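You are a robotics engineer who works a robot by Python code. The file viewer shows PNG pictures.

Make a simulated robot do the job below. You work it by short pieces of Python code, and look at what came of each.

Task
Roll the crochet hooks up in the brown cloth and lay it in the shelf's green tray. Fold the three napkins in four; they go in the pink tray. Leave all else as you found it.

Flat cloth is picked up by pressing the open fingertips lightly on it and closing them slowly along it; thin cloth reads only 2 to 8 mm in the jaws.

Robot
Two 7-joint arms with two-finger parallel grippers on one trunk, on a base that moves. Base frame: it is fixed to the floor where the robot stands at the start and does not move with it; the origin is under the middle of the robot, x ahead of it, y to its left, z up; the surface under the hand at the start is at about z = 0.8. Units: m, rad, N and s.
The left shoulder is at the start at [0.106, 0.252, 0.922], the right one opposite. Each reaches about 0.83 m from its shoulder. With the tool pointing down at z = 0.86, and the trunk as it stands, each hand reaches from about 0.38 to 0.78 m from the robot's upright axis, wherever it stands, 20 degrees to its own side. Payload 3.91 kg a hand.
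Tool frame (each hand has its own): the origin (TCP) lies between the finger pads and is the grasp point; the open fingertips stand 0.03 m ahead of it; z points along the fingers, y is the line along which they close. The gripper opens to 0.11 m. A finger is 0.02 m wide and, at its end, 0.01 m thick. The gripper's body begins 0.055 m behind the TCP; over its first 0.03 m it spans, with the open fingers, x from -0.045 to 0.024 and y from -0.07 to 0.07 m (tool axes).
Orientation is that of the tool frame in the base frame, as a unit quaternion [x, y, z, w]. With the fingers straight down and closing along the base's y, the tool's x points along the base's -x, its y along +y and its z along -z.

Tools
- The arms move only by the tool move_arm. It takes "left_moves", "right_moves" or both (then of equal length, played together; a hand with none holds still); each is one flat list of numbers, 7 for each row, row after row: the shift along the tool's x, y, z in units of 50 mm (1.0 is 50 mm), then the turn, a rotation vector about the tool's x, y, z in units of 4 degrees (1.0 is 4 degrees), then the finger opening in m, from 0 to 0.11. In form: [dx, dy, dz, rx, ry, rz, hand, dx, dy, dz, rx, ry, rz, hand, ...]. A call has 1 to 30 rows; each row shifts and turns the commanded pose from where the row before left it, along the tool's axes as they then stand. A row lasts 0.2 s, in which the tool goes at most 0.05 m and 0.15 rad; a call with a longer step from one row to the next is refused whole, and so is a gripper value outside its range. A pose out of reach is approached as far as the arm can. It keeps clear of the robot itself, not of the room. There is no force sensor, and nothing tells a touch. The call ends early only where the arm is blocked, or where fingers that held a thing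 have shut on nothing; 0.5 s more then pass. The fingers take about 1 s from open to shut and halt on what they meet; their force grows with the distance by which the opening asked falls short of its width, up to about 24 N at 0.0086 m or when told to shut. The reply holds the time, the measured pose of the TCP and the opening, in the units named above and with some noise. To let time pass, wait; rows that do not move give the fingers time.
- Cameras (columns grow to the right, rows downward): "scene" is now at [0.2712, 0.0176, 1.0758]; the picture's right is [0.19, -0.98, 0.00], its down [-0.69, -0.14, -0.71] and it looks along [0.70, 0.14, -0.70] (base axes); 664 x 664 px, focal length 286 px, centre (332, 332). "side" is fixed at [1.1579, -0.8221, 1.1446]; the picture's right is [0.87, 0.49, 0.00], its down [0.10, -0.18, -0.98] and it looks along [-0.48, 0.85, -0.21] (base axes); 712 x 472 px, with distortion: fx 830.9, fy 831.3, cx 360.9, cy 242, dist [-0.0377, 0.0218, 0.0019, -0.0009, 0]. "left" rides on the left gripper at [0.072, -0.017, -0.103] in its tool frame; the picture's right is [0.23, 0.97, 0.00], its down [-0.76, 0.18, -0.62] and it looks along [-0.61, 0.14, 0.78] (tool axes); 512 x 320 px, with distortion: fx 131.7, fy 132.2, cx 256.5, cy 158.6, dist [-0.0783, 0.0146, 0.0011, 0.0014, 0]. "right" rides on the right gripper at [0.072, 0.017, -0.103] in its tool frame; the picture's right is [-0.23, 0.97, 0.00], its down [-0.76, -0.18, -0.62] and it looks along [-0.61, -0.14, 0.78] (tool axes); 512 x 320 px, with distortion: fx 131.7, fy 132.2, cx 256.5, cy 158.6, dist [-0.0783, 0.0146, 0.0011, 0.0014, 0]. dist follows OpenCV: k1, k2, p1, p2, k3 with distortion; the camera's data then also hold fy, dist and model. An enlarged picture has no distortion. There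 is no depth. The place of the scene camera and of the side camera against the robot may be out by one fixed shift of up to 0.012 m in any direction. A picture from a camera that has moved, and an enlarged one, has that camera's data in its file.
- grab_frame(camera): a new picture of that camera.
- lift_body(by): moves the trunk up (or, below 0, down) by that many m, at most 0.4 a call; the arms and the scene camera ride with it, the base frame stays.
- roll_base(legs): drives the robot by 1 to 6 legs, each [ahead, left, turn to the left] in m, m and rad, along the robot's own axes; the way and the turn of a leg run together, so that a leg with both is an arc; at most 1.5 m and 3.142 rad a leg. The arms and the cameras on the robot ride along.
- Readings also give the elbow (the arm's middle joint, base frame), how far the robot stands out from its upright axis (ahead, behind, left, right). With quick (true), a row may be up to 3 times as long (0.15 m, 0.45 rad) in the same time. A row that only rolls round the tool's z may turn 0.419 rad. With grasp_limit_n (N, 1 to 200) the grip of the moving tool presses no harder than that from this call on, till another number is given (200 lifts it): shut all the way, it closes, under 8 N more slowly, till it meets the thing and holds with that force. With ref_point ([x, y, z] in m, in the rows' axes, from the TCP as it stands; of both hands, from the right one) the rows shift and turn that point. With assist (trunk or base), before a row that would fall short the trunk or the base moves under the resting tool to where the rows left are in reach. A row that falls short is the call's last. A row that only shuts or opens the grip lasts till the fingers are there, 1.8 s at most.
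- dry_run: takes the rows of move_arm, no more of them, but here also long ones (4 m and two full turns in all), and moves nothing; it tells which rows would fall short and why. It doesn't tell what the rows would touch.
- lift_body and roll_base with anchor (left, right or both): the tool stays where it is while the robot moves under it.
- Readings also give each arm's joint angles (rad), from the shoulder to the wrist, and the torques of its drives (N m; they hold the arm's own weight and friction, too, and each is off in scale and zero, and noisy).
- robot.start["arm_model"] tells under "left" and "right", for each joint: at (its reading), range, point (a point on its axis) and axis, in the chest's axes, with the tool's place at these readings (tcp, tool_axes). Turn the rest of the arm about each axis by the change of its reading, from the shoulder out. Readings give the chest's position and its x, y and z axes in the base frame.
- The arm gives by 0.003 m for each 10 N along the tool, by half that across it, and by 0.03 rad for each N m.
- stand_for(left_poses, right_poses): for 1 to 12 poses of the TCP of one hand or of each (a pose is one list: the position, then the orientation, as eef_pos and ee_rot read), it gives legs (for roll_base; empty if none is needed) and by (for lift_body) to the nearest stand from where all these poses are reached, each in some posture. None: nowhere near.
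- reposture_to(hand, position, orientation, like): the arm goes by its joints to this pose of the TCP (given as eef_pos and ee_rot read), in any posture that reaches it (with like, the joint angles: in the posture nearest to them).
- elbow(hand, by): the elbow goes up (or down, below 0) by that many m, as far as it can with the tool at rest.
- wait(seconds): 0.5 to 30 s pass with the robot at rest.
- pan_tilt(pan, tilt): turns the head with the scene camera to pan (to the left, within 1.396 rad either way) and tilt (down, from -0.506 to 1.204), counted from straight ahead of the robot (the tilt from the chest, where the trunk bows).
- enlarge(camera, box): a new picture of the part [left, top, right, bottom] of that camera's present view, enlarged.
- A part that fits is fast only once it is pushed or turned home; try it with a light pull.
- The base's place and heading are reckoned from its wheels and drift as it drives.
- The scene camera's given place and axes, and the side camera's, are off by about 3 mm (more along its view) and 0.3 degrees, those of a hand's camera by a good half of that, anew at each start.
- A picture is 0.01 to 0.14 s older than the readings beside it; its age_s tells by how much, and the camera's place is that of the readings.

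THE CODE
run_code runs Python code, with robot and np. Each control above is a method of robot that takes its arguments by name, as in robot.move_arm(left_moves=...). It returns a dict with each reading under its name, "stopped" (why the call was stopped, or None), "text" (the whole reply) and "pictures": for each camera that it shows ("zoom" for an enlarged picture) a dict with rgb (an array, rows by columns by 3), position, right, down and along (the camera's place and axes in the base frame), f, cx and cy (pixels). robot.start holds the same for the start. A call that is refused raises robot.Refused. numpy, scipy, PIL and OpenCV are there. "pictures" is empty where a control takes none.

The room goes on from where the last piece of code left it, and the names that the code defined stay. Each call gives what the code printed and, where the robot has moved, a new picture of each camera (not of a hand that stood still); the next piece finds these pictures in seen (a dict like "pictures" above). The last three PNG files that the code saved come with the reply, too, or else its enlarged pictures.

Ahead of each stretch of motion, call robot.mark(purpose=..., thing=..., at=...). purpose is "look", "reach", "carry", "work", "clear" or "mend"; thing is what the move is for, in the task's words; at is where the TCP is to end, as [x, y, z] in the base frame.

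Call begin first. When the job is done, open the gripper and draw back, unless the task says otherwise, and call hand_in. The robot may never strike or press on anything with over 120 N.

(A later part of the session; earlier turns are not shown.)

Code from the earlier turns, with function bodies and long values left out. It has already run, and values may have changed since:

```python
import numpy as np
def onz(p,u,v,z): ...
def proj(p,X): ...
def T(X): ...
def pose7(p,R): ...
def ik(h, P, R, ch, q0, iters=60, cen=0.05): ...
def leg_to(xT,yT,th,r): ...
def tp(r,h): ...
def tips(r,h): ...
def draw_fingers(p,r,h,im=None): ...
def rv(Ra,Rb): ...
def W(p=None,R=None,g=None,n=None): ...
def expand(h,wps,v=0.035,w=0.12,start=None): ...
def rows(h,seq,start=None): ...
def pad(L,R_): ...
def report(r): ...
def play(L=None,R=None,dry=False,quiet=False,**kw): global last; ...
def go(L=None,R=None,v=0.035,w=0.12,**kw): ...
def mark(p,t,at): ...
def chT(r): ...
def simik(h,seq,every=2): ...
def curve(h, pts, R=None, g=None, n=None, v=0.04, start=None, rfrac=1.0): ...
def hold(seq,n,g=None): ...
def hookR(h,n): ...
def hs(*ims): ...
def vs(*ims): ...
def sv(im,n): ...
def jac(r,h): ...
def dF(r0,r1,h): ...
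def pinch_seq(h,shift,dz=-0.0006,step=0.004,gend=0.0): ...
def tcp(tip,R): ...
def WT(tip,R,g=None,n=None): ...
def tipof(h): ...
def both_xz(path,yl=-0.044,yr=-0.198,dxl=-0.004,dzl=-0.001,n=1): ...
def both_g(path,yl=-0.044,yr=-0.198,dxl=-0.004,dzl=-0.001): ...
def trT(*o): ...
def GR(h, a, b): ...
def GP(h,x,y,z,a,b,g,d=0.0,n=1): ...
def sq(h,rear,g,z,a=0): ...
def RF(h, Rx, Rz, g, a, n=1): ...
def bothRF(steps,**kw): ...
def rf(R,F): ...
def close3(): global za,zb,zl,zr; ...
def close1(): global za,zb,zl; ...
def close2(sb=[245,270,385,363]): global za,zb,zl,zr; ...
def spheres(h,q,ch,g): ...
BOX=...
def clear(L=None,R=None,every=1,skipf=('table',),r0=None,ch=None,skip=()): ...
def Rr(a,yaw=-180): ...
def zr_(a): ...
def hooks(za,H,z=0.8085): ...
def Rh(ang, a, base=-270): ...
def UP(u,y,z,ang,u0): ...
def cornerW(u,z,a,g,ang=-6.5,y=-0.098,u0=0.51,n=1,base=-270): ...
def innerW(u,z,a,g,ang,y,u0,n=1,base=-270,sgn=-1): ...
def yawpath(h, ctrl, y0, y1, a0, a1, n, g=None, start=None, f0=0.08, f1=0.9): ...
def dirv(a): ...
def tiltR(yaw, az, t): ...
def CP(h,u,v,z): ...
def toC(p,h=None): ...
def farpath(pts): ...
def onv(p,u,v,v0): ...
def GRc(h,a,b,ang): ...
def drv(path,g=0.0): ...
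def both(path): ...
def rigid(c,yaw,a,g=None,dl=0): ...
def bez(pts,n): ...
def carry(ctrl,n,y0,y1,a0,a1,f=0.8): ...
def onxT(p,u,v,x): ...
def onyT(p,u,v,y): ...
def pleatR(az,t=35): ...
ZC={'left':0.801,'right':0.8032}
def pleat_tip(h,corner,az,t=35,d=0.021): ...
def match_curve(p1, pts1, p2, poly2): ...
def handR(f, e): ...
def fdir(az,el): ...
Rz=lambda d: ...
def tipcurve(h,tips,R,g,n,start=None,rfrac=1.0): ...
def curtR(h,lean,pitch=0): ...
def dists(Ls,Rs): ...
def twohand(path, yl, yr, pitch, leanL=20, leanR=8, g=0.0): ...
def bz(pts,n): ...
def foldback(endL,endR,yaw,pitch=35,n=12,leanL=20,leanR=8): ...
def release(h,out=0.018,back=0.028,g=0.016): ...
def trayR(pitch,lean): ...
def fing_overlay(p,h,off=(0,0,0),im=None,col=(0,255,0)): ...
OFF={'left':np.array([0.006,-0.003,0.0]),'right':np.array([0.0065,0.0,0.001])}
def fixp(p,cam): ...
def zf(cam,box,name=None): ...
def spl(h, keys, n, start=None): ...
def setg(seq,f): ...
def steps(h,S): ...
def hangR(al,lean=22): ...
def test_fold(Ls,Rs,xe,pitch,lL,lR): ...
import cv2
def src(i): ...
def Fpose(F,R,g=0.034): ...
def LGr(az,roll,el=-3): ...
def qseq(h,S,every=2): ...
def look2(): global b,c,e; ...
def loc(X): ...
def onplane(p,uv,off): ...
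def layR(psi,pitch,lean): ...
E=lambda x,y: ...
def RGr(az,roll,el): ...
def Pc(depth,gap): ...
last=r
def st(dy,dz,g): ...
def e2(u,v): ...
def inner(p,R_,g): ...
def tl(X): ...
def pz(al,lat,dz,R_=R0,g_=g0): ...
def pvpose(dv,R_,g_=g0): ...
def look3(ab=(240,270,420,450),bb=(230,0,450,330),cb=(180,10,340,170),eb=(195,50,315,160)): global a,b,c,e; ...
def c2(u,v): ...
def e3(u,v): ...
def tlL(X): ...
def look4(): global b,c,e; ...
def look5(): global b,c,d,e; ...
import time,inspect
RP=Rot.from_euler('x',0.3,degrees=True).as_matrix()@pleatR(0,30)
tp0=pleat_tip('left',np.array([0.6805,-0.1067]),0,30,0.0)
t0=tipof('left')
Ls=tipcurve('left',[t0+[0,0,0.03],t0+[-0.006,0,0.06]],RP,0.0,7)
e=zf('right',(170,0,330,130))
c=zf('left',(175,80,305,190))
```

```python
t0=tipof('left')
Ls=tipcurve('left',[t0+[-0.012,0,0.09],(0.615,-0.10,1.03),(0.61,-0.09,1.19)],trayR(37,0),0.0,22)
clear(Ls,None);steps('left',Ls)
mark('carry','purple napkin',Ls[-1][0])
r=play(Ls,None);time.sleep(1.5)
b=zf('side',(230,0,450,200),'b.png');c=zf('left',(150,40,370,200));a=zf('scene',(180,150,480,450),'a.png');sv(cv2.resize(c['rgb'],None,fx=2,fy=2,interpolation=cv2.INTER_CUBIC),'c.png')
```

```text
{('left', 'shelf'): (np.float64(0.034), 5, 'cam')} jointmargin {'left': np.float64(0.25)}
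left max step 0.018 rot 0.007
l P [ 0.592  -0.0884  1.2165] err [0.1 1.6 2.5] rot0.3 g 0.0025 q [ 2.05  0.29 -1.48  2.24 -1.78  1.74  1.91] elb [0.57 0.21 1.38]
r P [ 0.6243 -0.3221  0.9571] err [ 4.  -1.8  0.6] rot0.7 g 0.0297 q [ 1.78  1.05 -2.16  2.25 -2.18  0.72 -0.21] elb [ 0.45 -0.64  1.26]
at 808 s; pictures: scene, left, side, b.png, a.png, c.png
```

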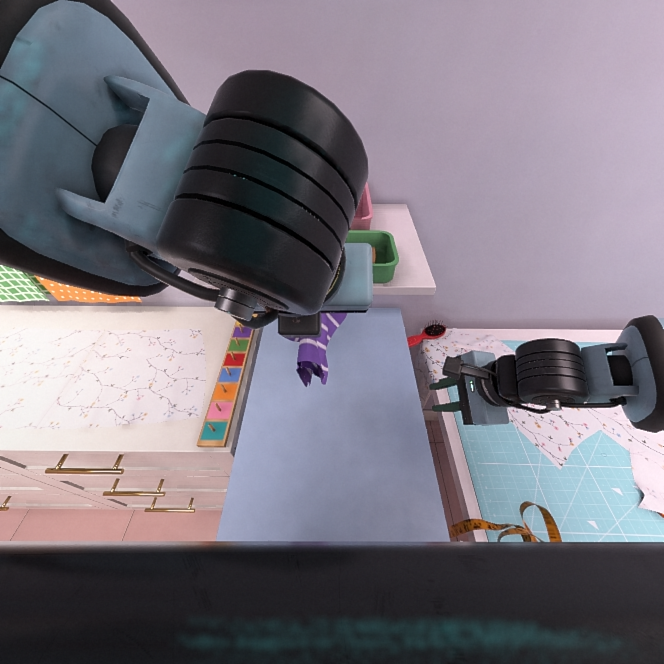

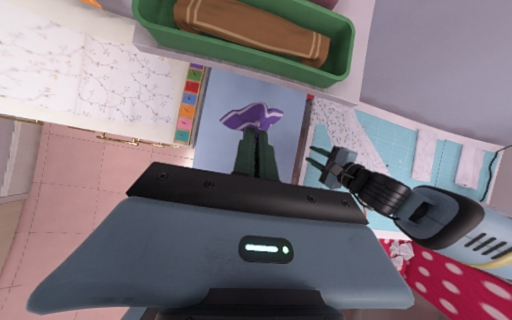

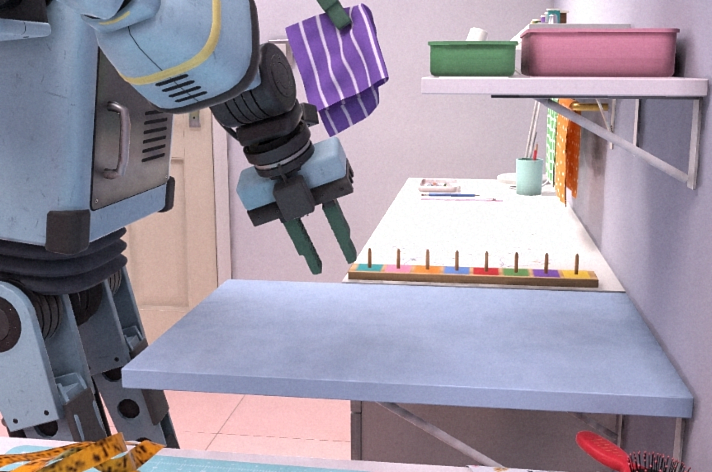

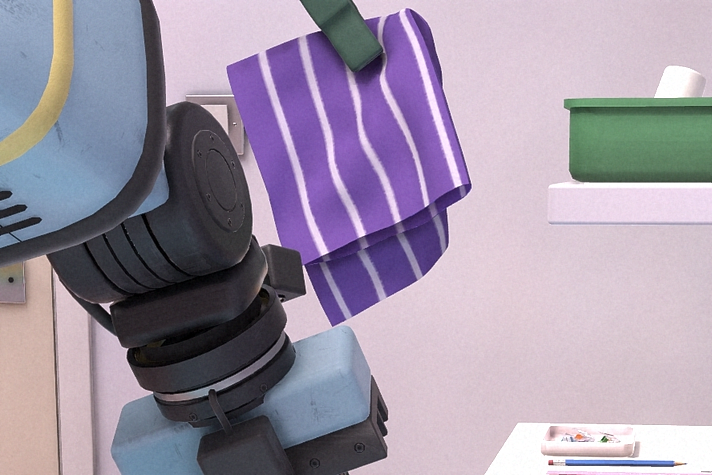

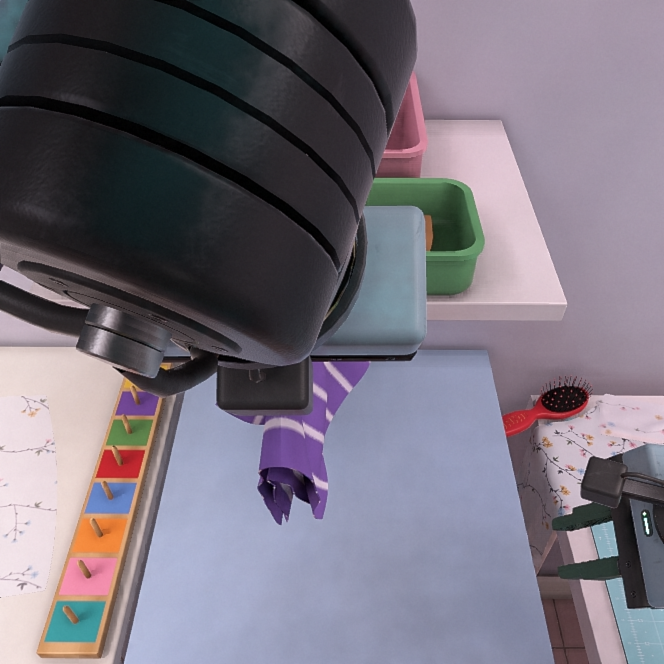

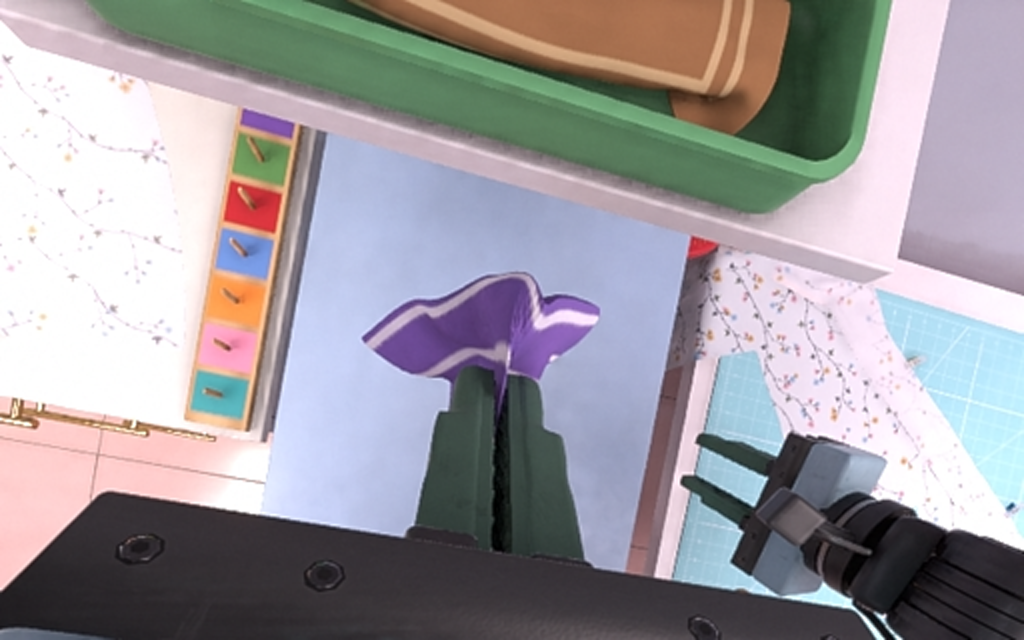

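```python
a=zf('scene',(285,330,345,390),'a.png');b=zf('side',(280,0,420,140),'b.png')
e=zf('right',(0,0,512,320),'c.png')
```

```text
at 808 s; pictures: a.png, b.png, c.png
```

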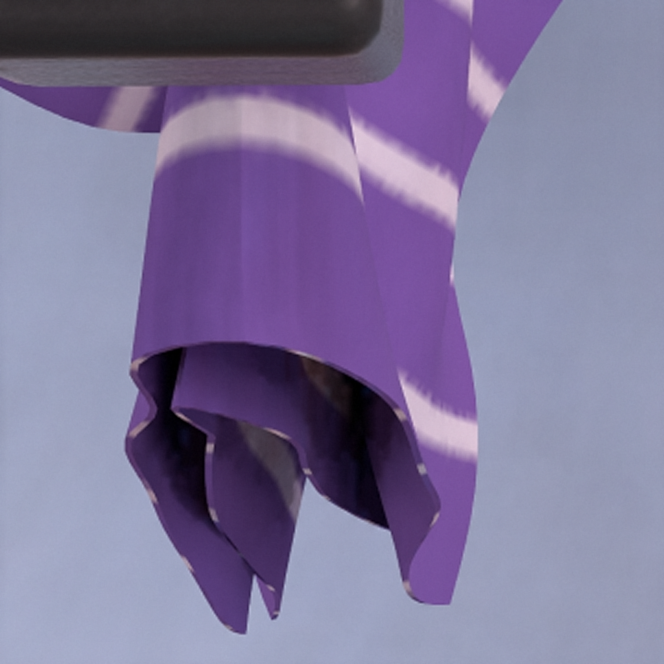

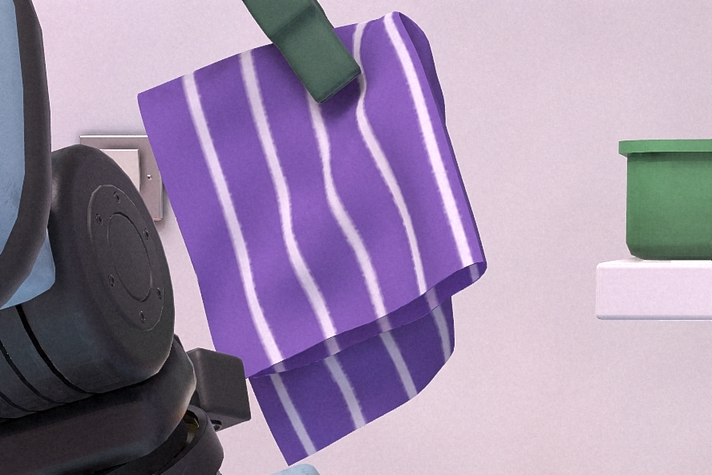

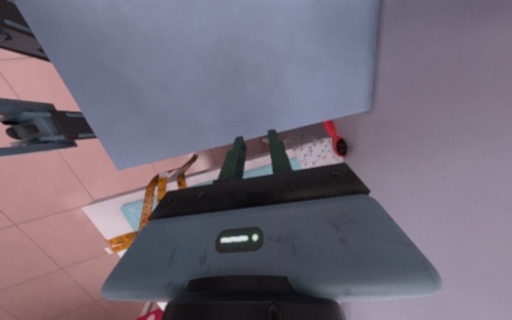

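```python
for nm,o in {'inner L':((a,276,619),(b,290,466)),'outer R':((a,430,603),(b,246,378)),'outer R2':((a,452,603),(b,246,378)),'crest':((a,250,342),(b,138,94))}.items(): print(nm,trT(*o))
for y_ in (-0.075,-0.085,-0.095): 
    print(y_,onyT(a,245,633,y_),onyT(a,276,619,y_),onyT(b,290,466,y_))
# epipolar line of the outer left corner in the side view
im=b['rgb'].copy()
for (u_,v_),col in (((245,633),(255,0,0)),((276,619),(0,255,0)),((452,603),(255,255,0))):
    pts=[onz(a,u_,v_,z_) for z_ in np.arange(1.03,1.13,0.01)]
    uv=proj(b,np.array(pts))
    for q_ in uv: cv2.circle(im,tuple(int(round(t)) for t in q_),2,col,-1)
    print(np.round([T(p_) for p_ in pts],3))
sv(im,'b.png')
```

```text
inner L (array([ 0.5808, -0.0774,  1.0494]), [0.0011, 0.0011])
outer R (array([ 0.5652, -0.0993,  1.0842]), [0.0035, 0.0035])
outer R2 (array([ 0.5655, -0.102 ,  1.0843]), [0.0037, 0.0037])
crest (array([ 0.5235, -0.0866,  1.1945]), [0.0008, 0.0008])
-0.075 [ 0.5685 -0.075   1.0644] [ 0.5966 -0.075   1.0205] [ 0.5813 -0.075   1.0497]
-0.085 [ 0.5108 -0.085   1.1629] [ 0.5313 -0.085   1.1308] [ 0.5831 -0.085   1.0506]
-0.095 [ 0.453  -0.095   1.2614] [ 0.466  -0.095   1.2411] [ 0.5848 -0.095   1.0514]
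[[ 0.589 -0.072  1.03 ]
 [ 0.583 -0.073  1.04 ]
 [ 0.577 -0.074  1.05 ]
 [ 0.571 -0.075  1.06 ]
 [ 0.565 -0.076  1.07 ]
 [ 0.559 -0.077  1.08 ]
 [ 0.553 -0.078  1.09 ]
 [ 0.548 -0.079  1.1  ]
 [ 0.542 -0.08   1.11 ]
 [ 0.536 -0.081  1.12 ]]
[[ 0.591 -0.076  1.03 ]
 [ 0.585 -0.077  1.04 ]
 [ 0.579 -0.078  1.05 ]
 [ 0.573 -0.079  1.06 ]
 [ 0.567 -0.079  1.07 ]
 [ 0.561 -0.08   1.08 ]
 [ 0.555 -0.081  1.09 ]
 [ 0.55  -0.082  1.1  ]
 [ 0.544 -0.083  1.11 ]
 [ 0.538 -0.084  1.12 ]]
[[ 0.594 -0.101  1.03 ]
 [ 0.588 -0.102  1.04 ]
 [ 0.582 -0.102  1.05 ]
 [ 0.576 -0.102  1.06 ]
 [ 0.57  -0.102  1.07 ]
 [ 0.564 -0.103  1.08 ]
 [ 0.558 -0.103  1.09 ]
 [ 0.552 -0.103  1.1  ]
 [ 0.546 -0.103  1.11 ]
 [ 0.54  -0.104  1.12 ]]
at 808 s; pictures: b.png
```

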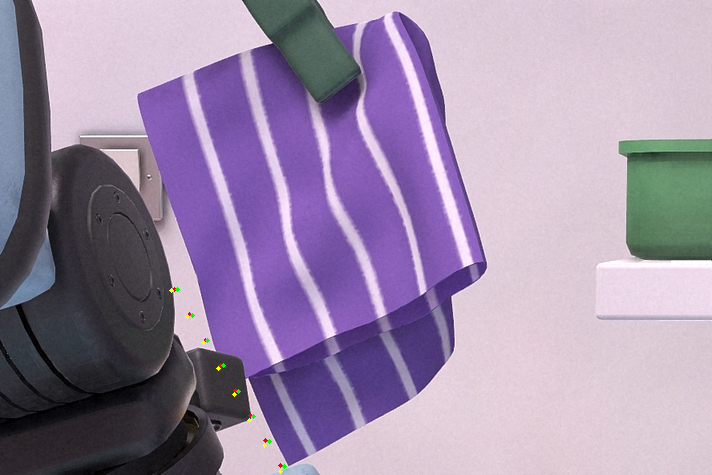

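```python
c=zf('left',(205,85,305,150));sv(cv2.resize(np.clip(c['rgb']*1.2,0,255).astype(np.uint8),None,fx=2,fy=2,interpolation=cv2.INTER_CUBIC),'c.png')
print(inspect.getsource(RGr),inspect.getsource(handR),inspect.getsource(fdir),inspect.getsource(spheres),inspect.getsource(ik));print(BOX);print(OFF,ZC)
```

```text
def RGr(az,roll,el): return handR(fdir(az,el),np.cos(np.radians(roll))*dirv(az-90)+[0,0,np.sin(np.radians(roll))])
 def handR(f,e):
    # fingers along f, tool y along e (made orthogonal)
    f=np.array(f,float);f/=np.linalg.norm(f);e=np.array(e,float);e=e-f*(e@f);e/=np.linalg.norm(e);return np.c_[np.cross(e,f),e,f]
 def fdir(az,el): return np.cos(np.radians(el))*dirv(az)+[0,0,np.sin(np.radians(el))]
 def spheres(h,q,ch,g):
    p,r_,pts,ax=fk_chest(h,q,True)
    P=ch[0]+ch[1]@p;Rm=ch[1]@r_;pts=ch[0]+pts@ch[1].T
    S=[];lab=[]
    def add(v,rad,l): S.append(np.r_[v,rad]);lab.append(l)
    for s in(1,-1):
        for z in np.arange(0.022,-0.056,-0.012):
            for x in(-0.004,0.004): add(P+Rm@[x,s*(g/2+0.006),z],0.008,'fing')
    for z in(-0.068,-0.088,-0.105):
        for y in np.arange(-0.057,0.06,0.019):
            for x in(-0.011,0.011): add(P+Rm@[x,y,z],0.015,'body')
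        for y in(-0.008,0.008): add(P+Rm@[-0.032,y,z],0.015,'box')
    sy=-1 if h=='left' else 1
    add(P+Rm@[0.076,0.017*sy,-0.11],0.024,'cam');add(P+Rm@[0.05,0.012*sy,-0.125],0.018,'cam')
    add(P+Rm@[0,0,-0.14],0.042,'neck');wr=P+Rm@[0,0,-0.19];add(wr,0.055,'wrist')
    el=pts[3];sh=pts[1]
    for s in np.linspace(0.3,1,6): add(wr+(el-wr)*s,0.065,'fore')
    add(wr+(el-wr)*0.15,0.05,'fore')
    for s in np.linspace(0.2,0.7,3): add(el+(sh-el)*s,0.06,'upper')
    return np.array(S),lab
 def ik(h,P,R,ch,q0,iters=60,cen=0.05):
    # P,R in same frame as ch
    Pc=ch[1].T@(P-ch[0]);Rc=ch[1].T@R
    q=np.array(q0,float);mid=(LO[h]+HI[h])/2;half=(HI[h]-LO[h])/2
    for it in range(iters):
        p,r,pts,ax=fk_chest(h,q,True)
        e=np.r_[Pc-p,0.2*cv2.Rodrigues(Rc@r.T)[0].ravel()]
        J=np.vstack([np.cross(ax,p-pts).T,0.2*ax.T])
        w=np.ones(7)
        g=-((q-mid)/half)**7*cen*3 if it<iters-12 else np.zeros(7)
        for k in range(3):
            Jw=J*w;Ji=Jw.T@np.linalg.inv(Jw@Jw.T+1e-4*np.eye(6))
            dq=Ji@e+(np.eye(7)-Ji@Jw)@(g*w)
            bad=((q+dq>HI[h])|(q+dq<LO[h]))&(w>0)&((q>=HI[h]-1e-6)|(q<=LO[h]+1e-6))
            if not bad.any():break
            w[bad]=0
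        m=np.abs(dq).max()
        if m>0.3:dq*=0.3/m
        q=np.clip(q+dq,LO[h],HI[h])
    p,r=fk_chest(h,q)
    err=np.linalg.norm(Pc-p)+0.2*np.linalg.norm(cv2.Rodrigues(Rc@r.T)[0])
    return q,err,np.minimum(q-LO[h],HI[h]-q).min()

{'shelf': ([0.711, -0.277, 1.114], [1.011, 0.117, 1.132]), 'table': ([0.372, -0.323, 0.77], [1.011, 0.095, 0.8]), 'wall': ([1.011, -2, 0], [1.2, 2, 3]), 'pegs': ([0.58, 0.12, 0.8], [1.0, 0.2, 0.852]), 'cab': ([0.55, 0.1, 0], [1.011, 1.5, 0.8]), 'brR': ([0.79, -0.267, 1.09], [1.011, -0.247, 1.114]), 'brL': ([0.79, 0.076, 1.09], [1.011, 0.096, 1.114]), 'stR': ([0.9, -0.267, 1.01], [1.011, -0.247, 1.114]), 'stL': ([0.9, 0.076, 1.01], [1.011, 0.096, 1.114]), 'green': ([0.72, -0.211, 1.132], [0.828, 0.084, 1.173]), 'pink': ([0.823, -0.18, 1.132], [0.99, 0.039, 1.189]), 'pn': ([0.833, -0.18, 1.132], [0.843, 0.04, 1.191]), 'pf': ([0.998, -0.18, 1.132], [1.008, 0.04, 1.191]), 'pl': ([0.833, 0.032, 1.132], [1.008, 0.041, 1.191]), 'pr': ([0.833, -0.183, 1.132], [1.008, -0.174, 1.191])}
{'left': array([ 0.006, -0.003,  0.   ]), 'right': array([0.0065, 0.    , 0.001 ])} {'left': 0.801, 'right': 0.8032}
at 808 s; pictures: c.png
```

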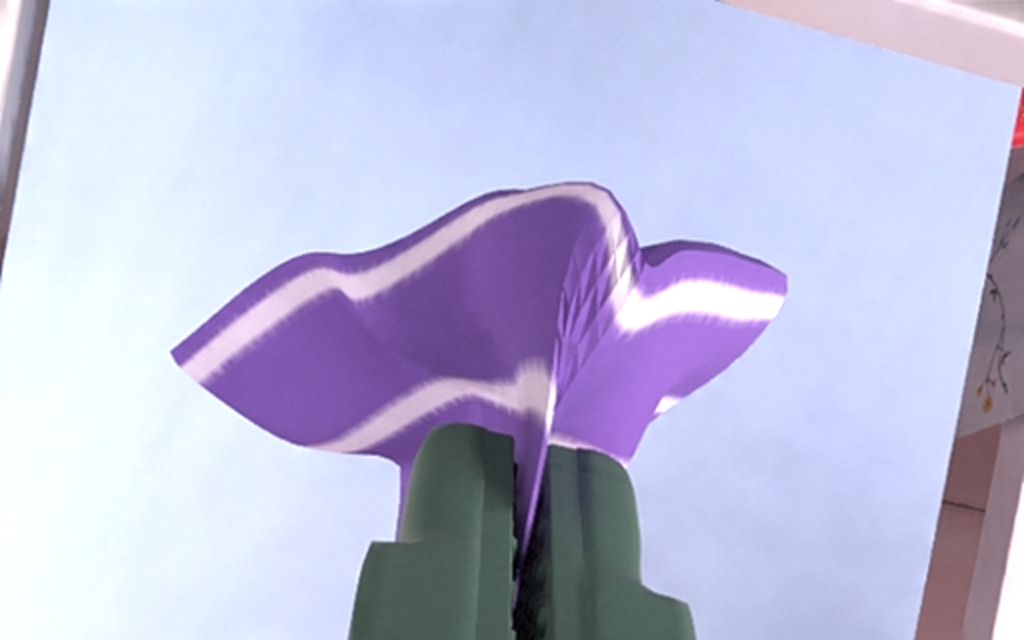

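```python
E={}
for nm,o in {'spineR':(c2(786,277),(b,486,265)),'s5':(c2(783,305),(b,470,265)),'s4':(c2(672,402),(b,421,292)),'spineL':(c2(172,352),(b,450,365))}.items(): print(nm,trT(*o))
for nm,(u_,v_) in {'s4':(421,292),'s3':(378,318),'s2':(328,341),'s1':(275,366)}.items(): print(nm,[np.round(onyT(b,u_,v_,y_),3) for y_ in (-0.10,-0.11,-0.12)])
a2=zf('scene',(290,300,360,370),'a.png')
```

```text
spineR (array([ 0.665 , -0.1303,  1.1299]), [0.0009, 0.0009])
s5 (array([ 0.6595, -0.1307,  1.1301]), [0.0004, 0.0004])
s4 (array([ 0.6402, -0.1165,  1.12  ]), [0.0006, 0.0006])
spineL (array([ 0.6387, -0.0223,  1.0876]), [0.0014, 0.0014])
s4 [array([ 0.638, -0.1  ,  1.119]), array([ 0.639, -0.11 ,  1.12 ]), array([ 0.64, -0.12,  1.12])]
s3 [array([ 0.621, -0.1  ,  1.11 ]), array([ 0.622, -0.11 ,  1.11 ]), array([ 0.624, -0.12 ,  1.11 ])]
s2 [array([ 0.601, -0.1  ,  1.101]), array([ 0.603, -0.11 ,  1.101]), array([ 0.604, -0.12 ,  1.101])]
s1 [array([ 0.58 , -0.1  ,  1.091]), array([ 0.582, -0.11 ,  1.091]), array([ 0.584, -0.12 ,  1.092])]
at 808 s; pictures: a.png
```

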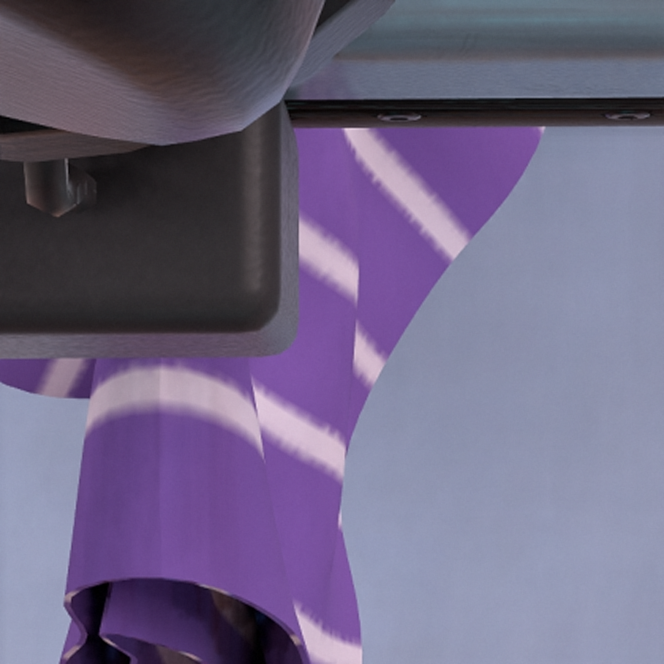

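```python
tipS=tipof('left')+[0.0001,0.0016,0.0025]-OFF['left']
Kh=np.array([0.561,-0.1005,1.083]);K3=np.array([0.622,-0.106,1.110])
def plan(azL,tL):
    tS=np.array(tL)+[0,0.0016,0.0025]-OFF['left']
    k0=tS+Rz(azL)@(Kh-tipS);k3=tS+Rz(azL)@(K3-tipS);f=(k3-k0)/np.linalg.norm(k3-k0)
    az=np.degrees(np.arctan2(f[1],f[0]));el=np.degrees(np.arcsin(f[2]))
    return k0,az,el
for azL,tL in [(35,(0.672,-0.075,1.13)),(45,(0.672,-0.08,1.14))]:
    k0,az,el=plan(azL,tL);RG=RGr(az,0,el-3);print(k0,az,el,RG[:,0])
    tipG=k0+OFF['right']+0.055*RG[:,2]+0.006*RG[:,0]
    pre=k0+OFF['right']-0.02*RG[:,2]-0.02*RG[:,0]
    Ls=tipcurve('left',[tL],pleatR(azL,37),0.0,16)
    Rs=tipcurve('right',[(0.60,-0.22,0.95),pre],RG,0.018,16)
    R2=tipcurve('right',[tipG-0.025*RG[:,0],tipG],RG,0.018,6,start=Rs[-1])
    steps('right',Rs);clear(Ls,Rs+R2);play(Ls,Rs+R2,dry=True)
```

```text
[ 0.6394 -0.1075  1.023 ] 29.847918297793758 23.789549239341056 [-0.3079 -0.1767  0.9349]
right max step 0.015 rot 0.127
{('left', 'shelf'): (np.float64(0.03), 21, 'fing'), ('left', 'green'): (np.float64(0.038), 21, 'fing')} jointmargin {'left': np.float64(0.28), 'right': np.float64(0.16)}
22 rows: every row is in reach
[ 0.6462 -0.1166  1.033 ] 39.847918297793804 23.78954923934108 [-0.2725 -0.2274  0.9349]
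right max step 0.014 rot 0.123
{('left', 'shelf'): (np.float64(0.032), 21, 'fing'), ('left', 'green'): (np.float64(0.037), 21, 'fing')} jointmargin {'left': np.float64(0.29), 'right': np.float64(0.19)}
22 rows: every row is in reach
at 808 s; pictures: scene, side
```

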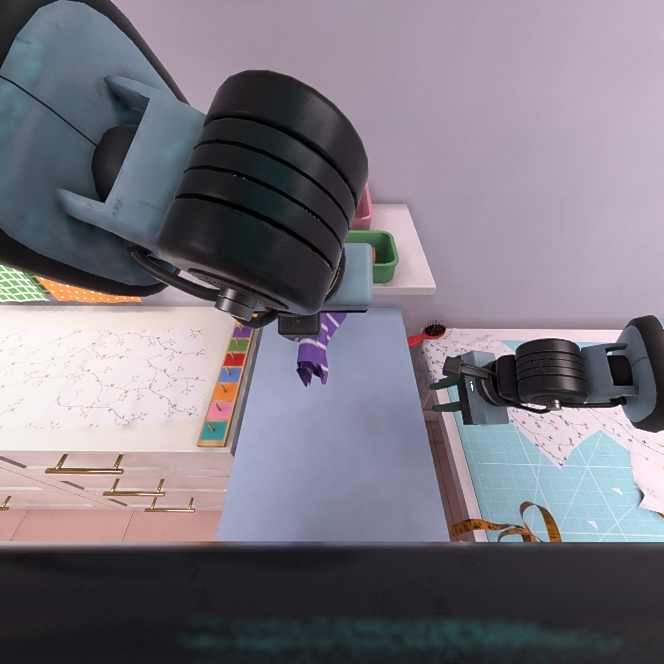

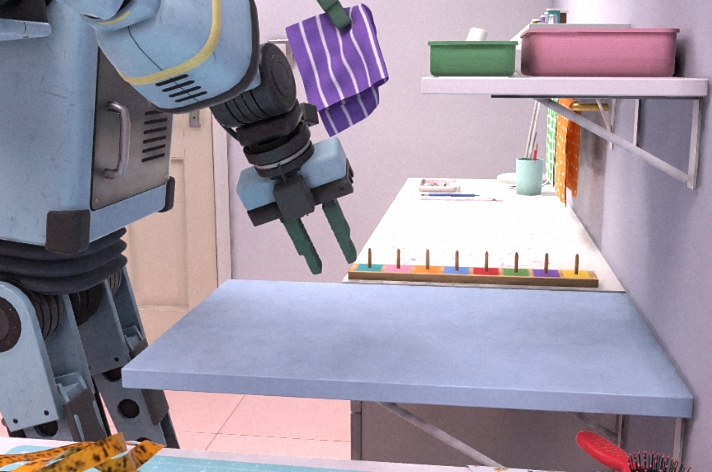

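```python
azL,tL=48,(0.658,-0.08,1.13)
k0,az,el=plan(azL,tL);RG=RGr(az,0,el-3);print(k0,az,el)
tipG=k0+OFF['right']+0.055*RG[:,2]+0.006*RG[:,0]
pre=k0+OFF['right']-0.022*RG[:,2]-0.012*RG[:,0]
Ls=tipcurve('left',[tL],pleatR(azL,37),0.0,16)
Rs=tipcurve('right',[(0.60,-0.22,0.95),pre],RG,0.018,16)
R2=tipcurve('right',[tipG-0.025*RG[:,0],tipG],RG,0.018,6,start=Rs[-1])
R3=tipcurve('right',[(0.685,-0.04,1.065)],RGr(10,90,-3),0.0,16,start=R2[-1])
R4=tipcurve('right',[(0.688,-0.04,0.97),(0.69,-0.14,0.87),(0.69,-0.235,0.85)],RGr(2,90,-20),0.0,14,start=R3[-1])
L2=tipcurve('left',[(0.62,-0.03,1.2),(0.60,0.06,1.2)],pleatR(0,30),0.03,16,start=Ls[-1])
LL=Ls+hold(Ls,6)+L2;RR=Rs+R2+R3+R4
steps('right',RR);q=clear(LL,RR);print(q);play(LL,RR,dry=True)
```

```text
[ 0.6344 -0.1175  1.023 ] 42.847918297793825 23.78954923934108
right max step 0.026 rot 0.133
{('right', 'table'): (np.float64(0.015), 51, 'body')} jointmargin {'left': np.float64(0.07), 'right': np.float64(0.11)}
{'left': array([ 2.2797,  0.839 , -1.6428,  2.4433, -1.564 ,  1.5202,  1.5993]), 'right': array([ 1.1504,  0.5027, -2.1173,  1.9083, -0.4378, -1.5442, -2.6282])}
52 rows: right hand would fall short: row 14, 15, 16, 17, 18, 19, 20, 21, 22, 23, 24, 25, 26 (row 14: the arm would meet the robot's body; short by 0.007 m and 0.192 rad; another posture of the arm reaches the last pose; with assist the robot looks for a place from which the rows are in reach)
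at 808 s; pictures: scene, side
```

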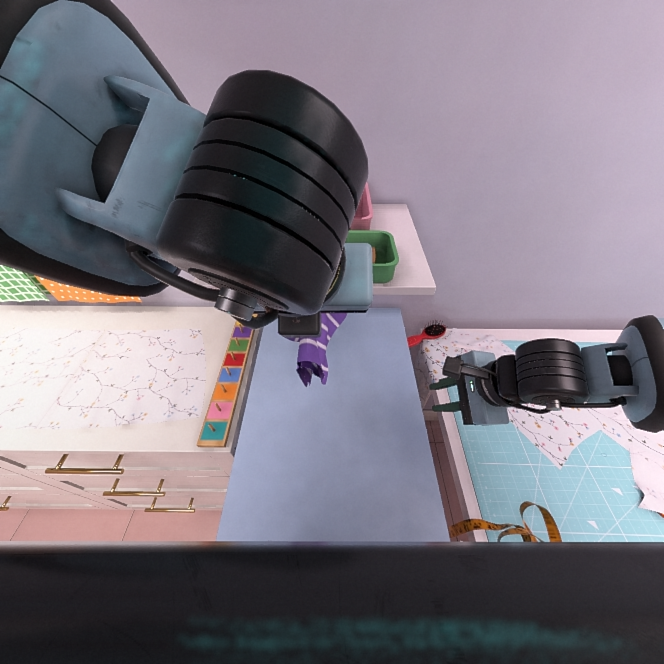

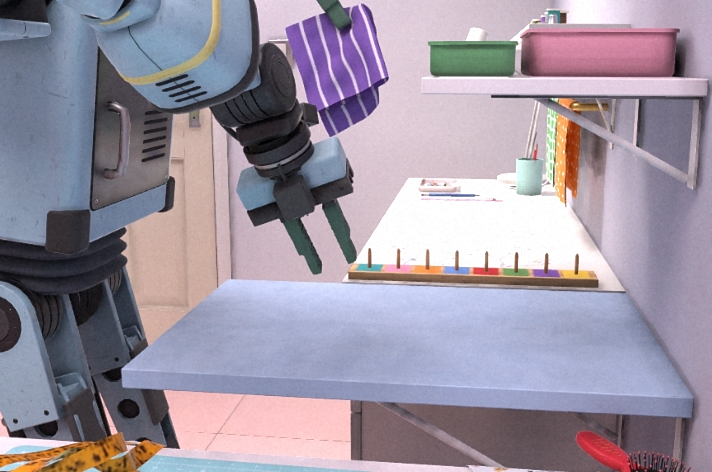

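```python
def laytest(azS,cen,el0=-3,el1=-20,roll=90):
    f=dirv(azS);d=dirv(azS-90);cen=np.array([*cen,0.])
    s=cen-0.075*d+[0,0,1.065];e_=cen+0.125*d+[0,0,0.85]
    R3=tipcurve('right',[s],RGr(azS,roll,el0),0.0,16,start=R2[-1])
    R4=tipcurve('right',[s+[0,0,-0.095],cen+0.035*d+[0,0,0.87],e_],RGr(azS,roll,el1),0.0,14,start=R3[-1])
    RR=Rs+R2+R3+R4;print(azS,cen,end=' ');q=clear(LL,RR);print(np.round(q['right'],2));play(LL,RR,dry=True)
laytest(15,(0.745,-0.11));laytest(30,(0.72,-0.11));laytest(45,(0.69,-0.11));laytest(90,(0.66,-0.11))
```

```text
15 [ 0.745 -0.11   0.   ] {('right', 'shelf'): (np.float64(0.034), 37, 'fing'), ('right', 'table'): (np.float64(0.015), 51, 'body')} jointmargin {'left': np.float64(0.07), 'right': np.float64(0.2)}
[ 1.27  0.55 -2.12  1.7  -0.5  -1.07 -2.58]
52 rows: right hand would fall short: row 15, 16, 17, 18, 19, 20, 21, 22, 23, 24, 25, 26 (row 15: the arm would meet the robot's body; short by 0.011 m and 0.227 rad; another posture of the arm reaches the last pose; with assist the robot looks for a place from which the rows are in reach)
30 [ 0.72 -0.11  0.  ] {('right', 'table'): (np.float64(0.015), 51, 'body')} jointmargin {'left': np.float64(0.07), 'right': np.float64(0.2)}
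[ 1.26  0.63 -2.07  1.64 -0.74 -0.74 -2.52]
52 rows: right hand would fall short: row 16, 17, 18, 19, 20, 21, 22, 23 (row 16: the arm would meet the robot's body; short by 0.002 m and 0.07 rad; another posture of the arm reaches the last pose; with assist the robot looks for a place from which the rows are in reach)
45 [ 0.69 -0.11  0.  ] {('right', 'table'): (np.float64(0.015), 51, 'body')} jointmargin {'left': np.float64(0.07), 'right': np.float64(0.2)}
[ 1.18  0.67 -1.9   1.55 -1.15 -0.39 -2.32]
52 rows: every row is in reach
90 [ 0.66 -0.11  0.  ] {('right', 'table'): (np.float64(0.015), 51, 'body')} jointmargin {'left': np.float64(0.07), 'right': np.float64(0.2)}
[ 1.36  0.16 -2.36  0.69 -2.59 -1.   -0.71]
52 rows: every row is in reach
at 808 s; pictures: scene, side
```

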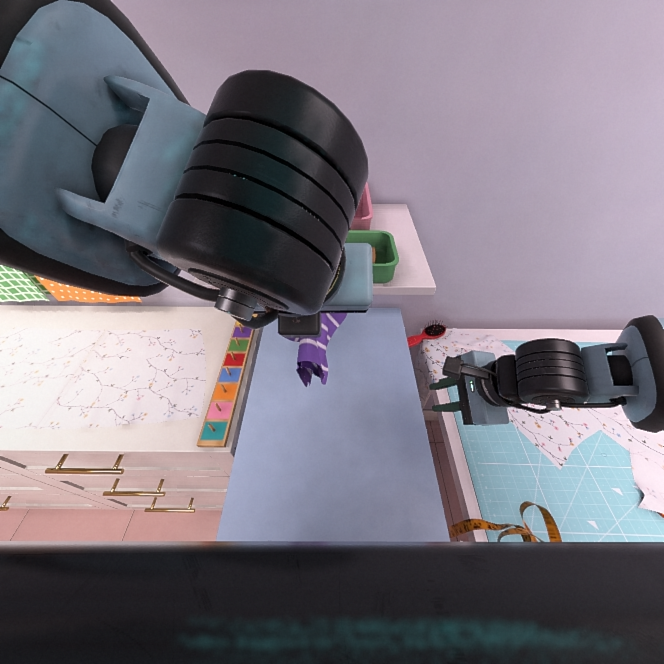

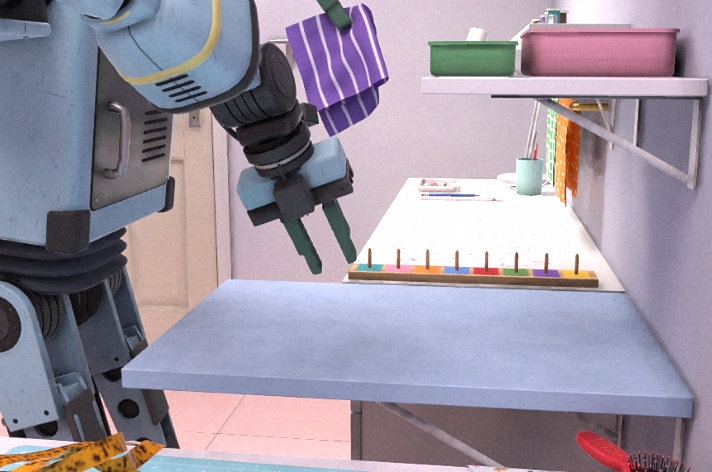

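```python
RP45=pleatR(45,30);tp45=pleat_tip('left',np.array([0.69,-0.11]),45,30,0)
Lt=tipcurve('left',[tp45],RP45,0.074,20);play(Lt,None,dry=True);clear(Lt,None)
mark('mend','purple napkin',Rs[-1][0])
clear(Ls,Rs)
r=play(Ls,Rs);time.sleep(2)
look3((240,270,420,450),(280,20,480,220),(180,60,340,170),(180,10,330,160))
```

```text
20 rows: every row is in reach
{} jointmargin {'left': np.float64(0.28)}
{} jointmargin {'left': np.float64(0.29), 'right': np.float64(0.2)}
l P [ 0.6461 -0.0917  1.156 ] err [0.2 1.7 2. ] rot0.2 g 0.0025 q [ 2.17  0.01 -1.87  1.8  -1.53  1.73  2.51] elb [0.56 0.12 1.4 ]
r P [ 0.6098 -0.149   0.9942] err [ 1.4 -1.3 -0.1] rot0.7 g 0.0179 q [ 0.1   0.49 -0.81  1.95 -2.52 -0.38 -0.33] elb [ 0.28 -0.5   0.96]
at 813 s; pictures: scene, right, left, side, a.png, b.png, c.png
```

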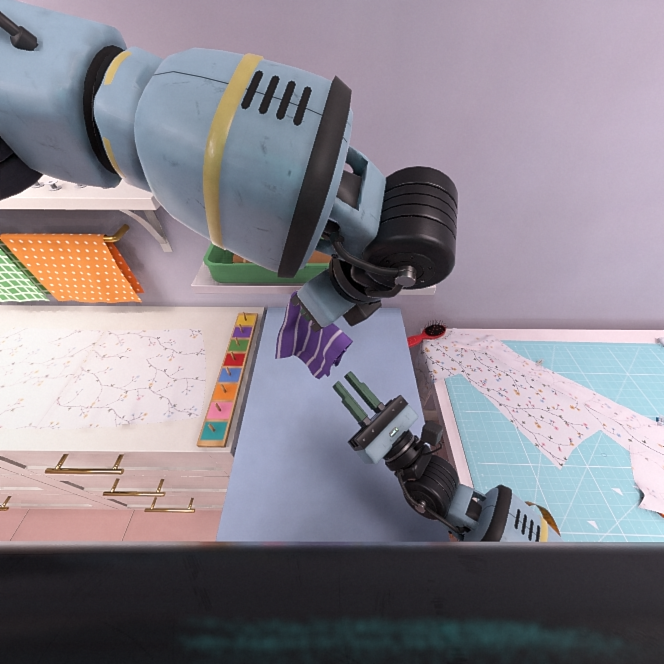

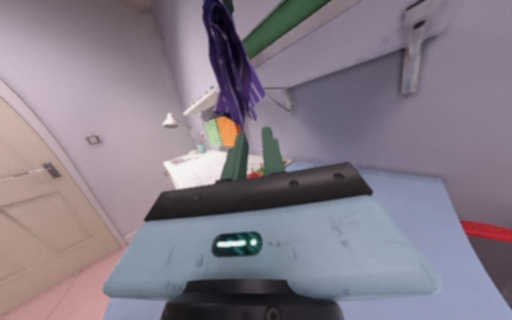

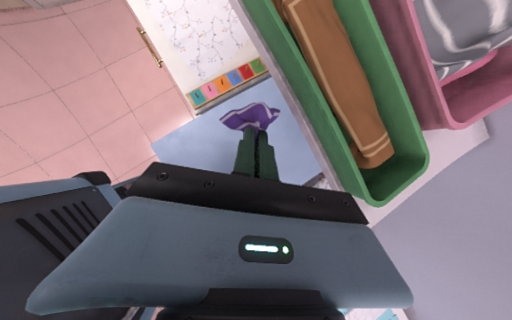

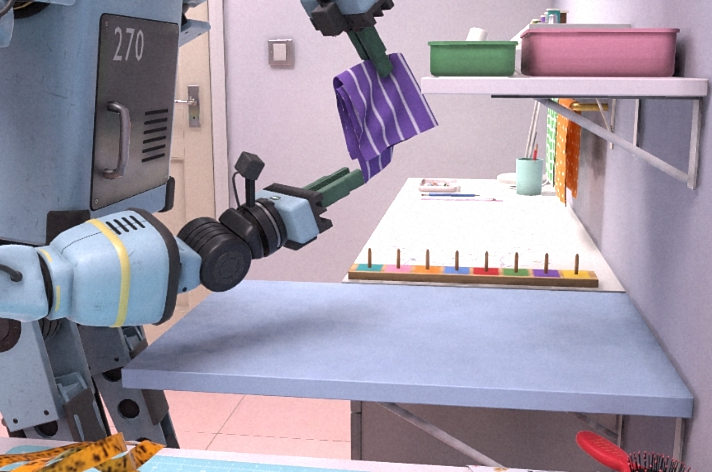

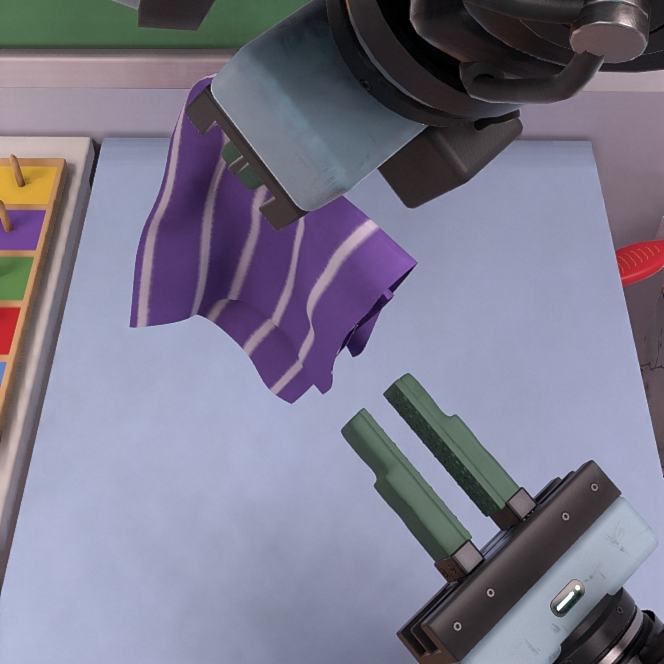

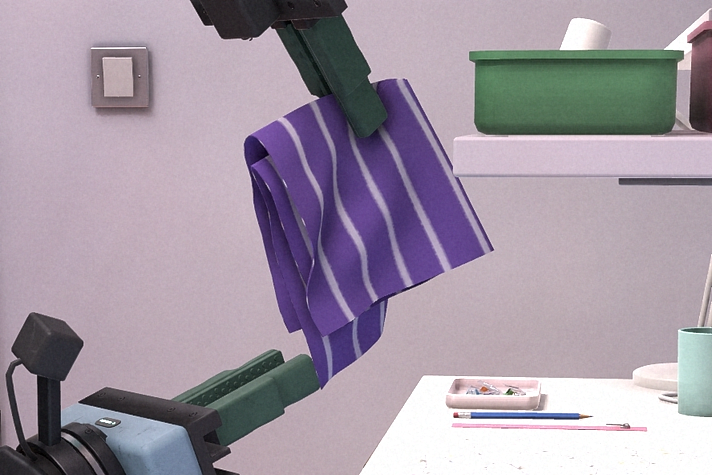

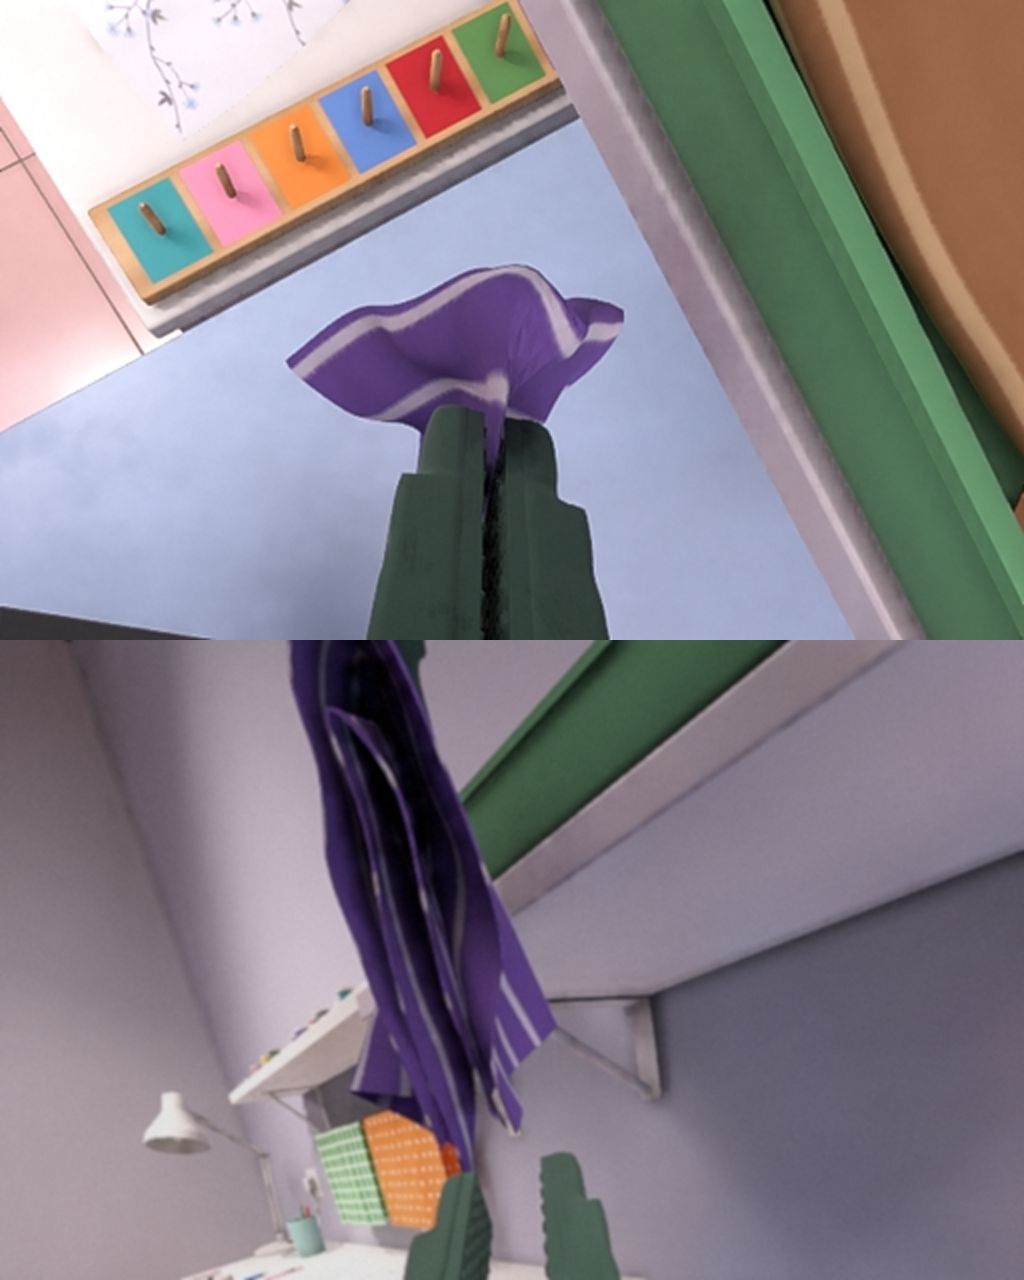

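```python
e=zf('right',(205,70,285,145));im=np.clip(255*(e['rgb']/255.)**0.55,0,255).astype(np.uint8);sv(cv2.resize(im,None,fx=2.5,fy=2.5,interpolation=cv2.INTER_CUBIC),'c.png')
b=zf('side',(330,110,420,190),'b.png');a=zf('scene',(305,335,365,395),'a.png')
```

```text
at 813 s; pictures: c.png, b.png, a.png
```

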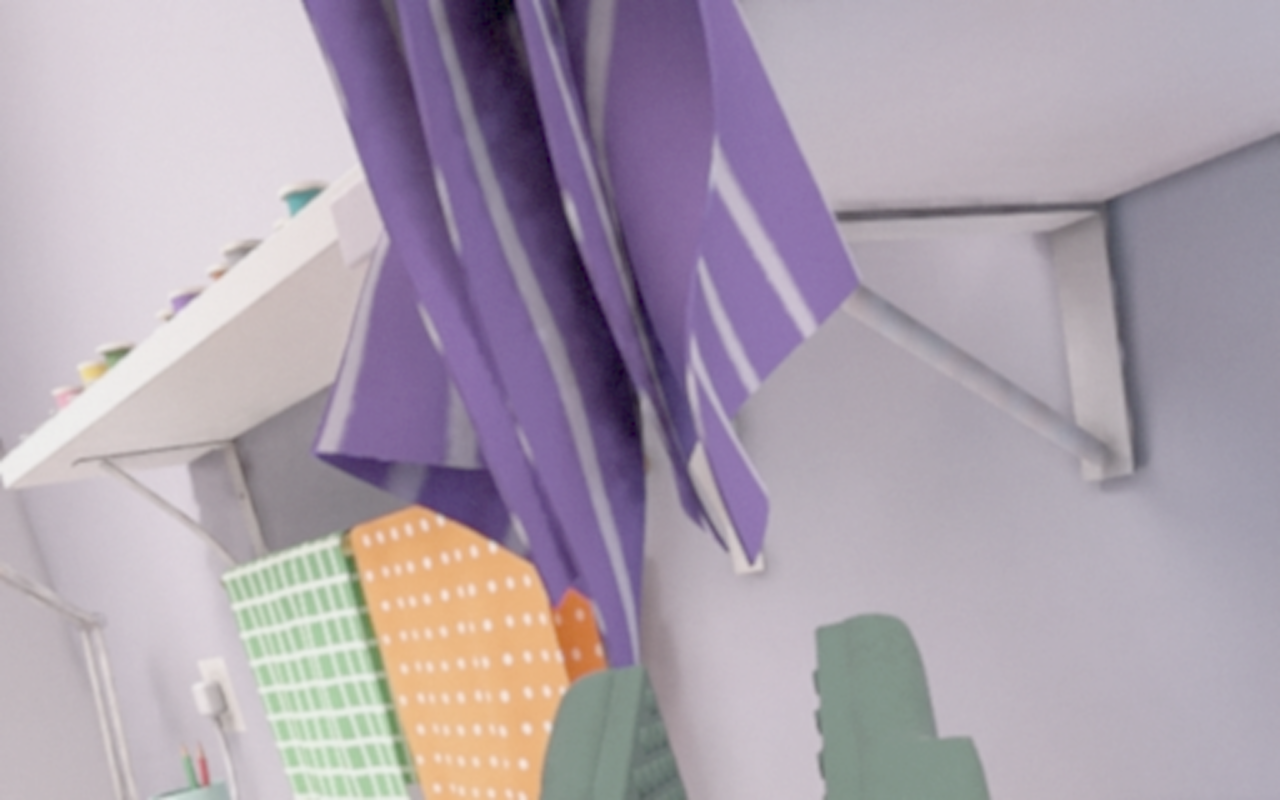

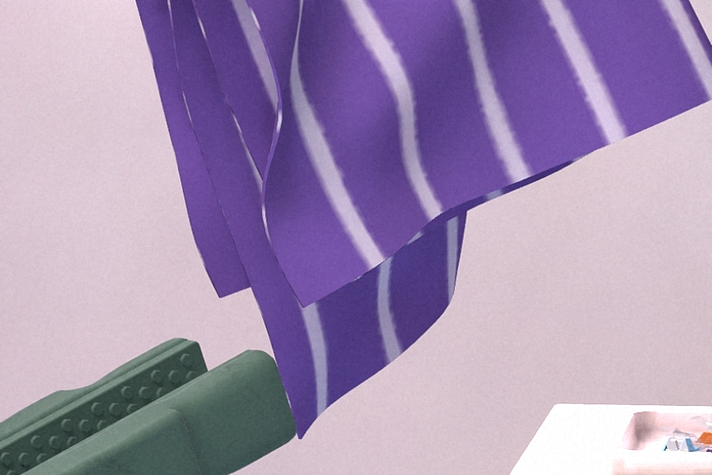

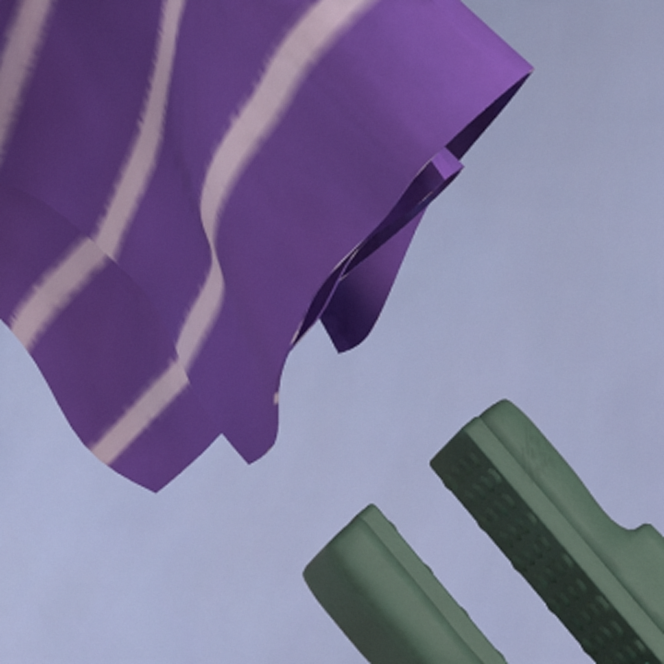

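```python
P,R=tp(last,'right');e25=lambda u,v:(e,u/2.5,v/2.5)
for nm,o in {'outerR corner':((a,340,352),(b,303,307),e25(752,562)),'outerR s1':((b,380,263),e25(767,497)),'outerR s2':((b,436,216),e25(700,455)),'outerR s3':((b,522,178),e25(755,390)),'outerR s4':((b,617,140),e25(812,335)),
 'innerL corner':((a,157,492),(b,300,438)),'innerL s1':((a,97,457),(b,322,412)),'innerL s2':((a,20,335),(b,393,360)),'outerL corner':((a,249,464),(b,220,297),e25(560,598)),
 'innerR hem':((b,240,135),e25(570,205)),'tipL':((a,372,504),(b,192,340),e25(642,665)),'tipR':((a,473,418),e25(818,628))}.items():
    X,er=trT(*o);print(nm,X,er,tl(X))
```

```text
outerR corner [ 0.6355 -0.118   1.0212] [0.0012, 0.0012, 0.0011] [ 0.0103 -0.0002  0.0518]
outerR s1 [ 0.6517 -0.1062  1.0295] [0.0016, 0.0016] [0.011  0.0024 0.0732]
outerR s2 [ 0.6617 -0.0822  1.0378] [0.0015, 0.0015] [ 0.0103 -0.0081  0.0985]
outerR s3 [ 0.6806 -0.0763  1.0463] [0.0014, 0.0014] [0.0119 0.0006 0.1181]
outerR s4 [ 0.7017 -0.0701  1.0545] [0.0015, 0.0015] [0.0127 0.0107 0.1392]
innerL corner [ 0.6303 -0.0878  0.9884] [0.0011, 0.0011] [-0.0264 -0.0258  0.056 ]
innerL s1 [ 0.6341 -0.0781  0.9931] [0.0012, 0.0012] [-0.0253 -0.0302  0.0665]
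innerL s2 [ 0.6496 -0.0654  1.0041] [0.0005, 0.0005] [-0.0221 -0.0287  0.0891]
outerL corner [ 0.6153 -0.1044  1.0217] [0.0018, 0.0011, 0.0017] [ 0.0127 -0.024   0.047 ]
innerR hem [ 0.6217 -0.1184  1.0603] [0.0004, 0.0004] [ 0.0505 -0.0093  0.056 ]
tipL [ 0.6121 -0.123   1.0139] [0.001, 0.0013, 0.0015] [ 0.0108 -0.0127  0.0301]
tipR [ 0.627  -0.1381  1.0132] [0.0003, 0.0003] [0.0099 0.0085 0.0302]
at 813 s; pictures: none, as the robot has not moved
```

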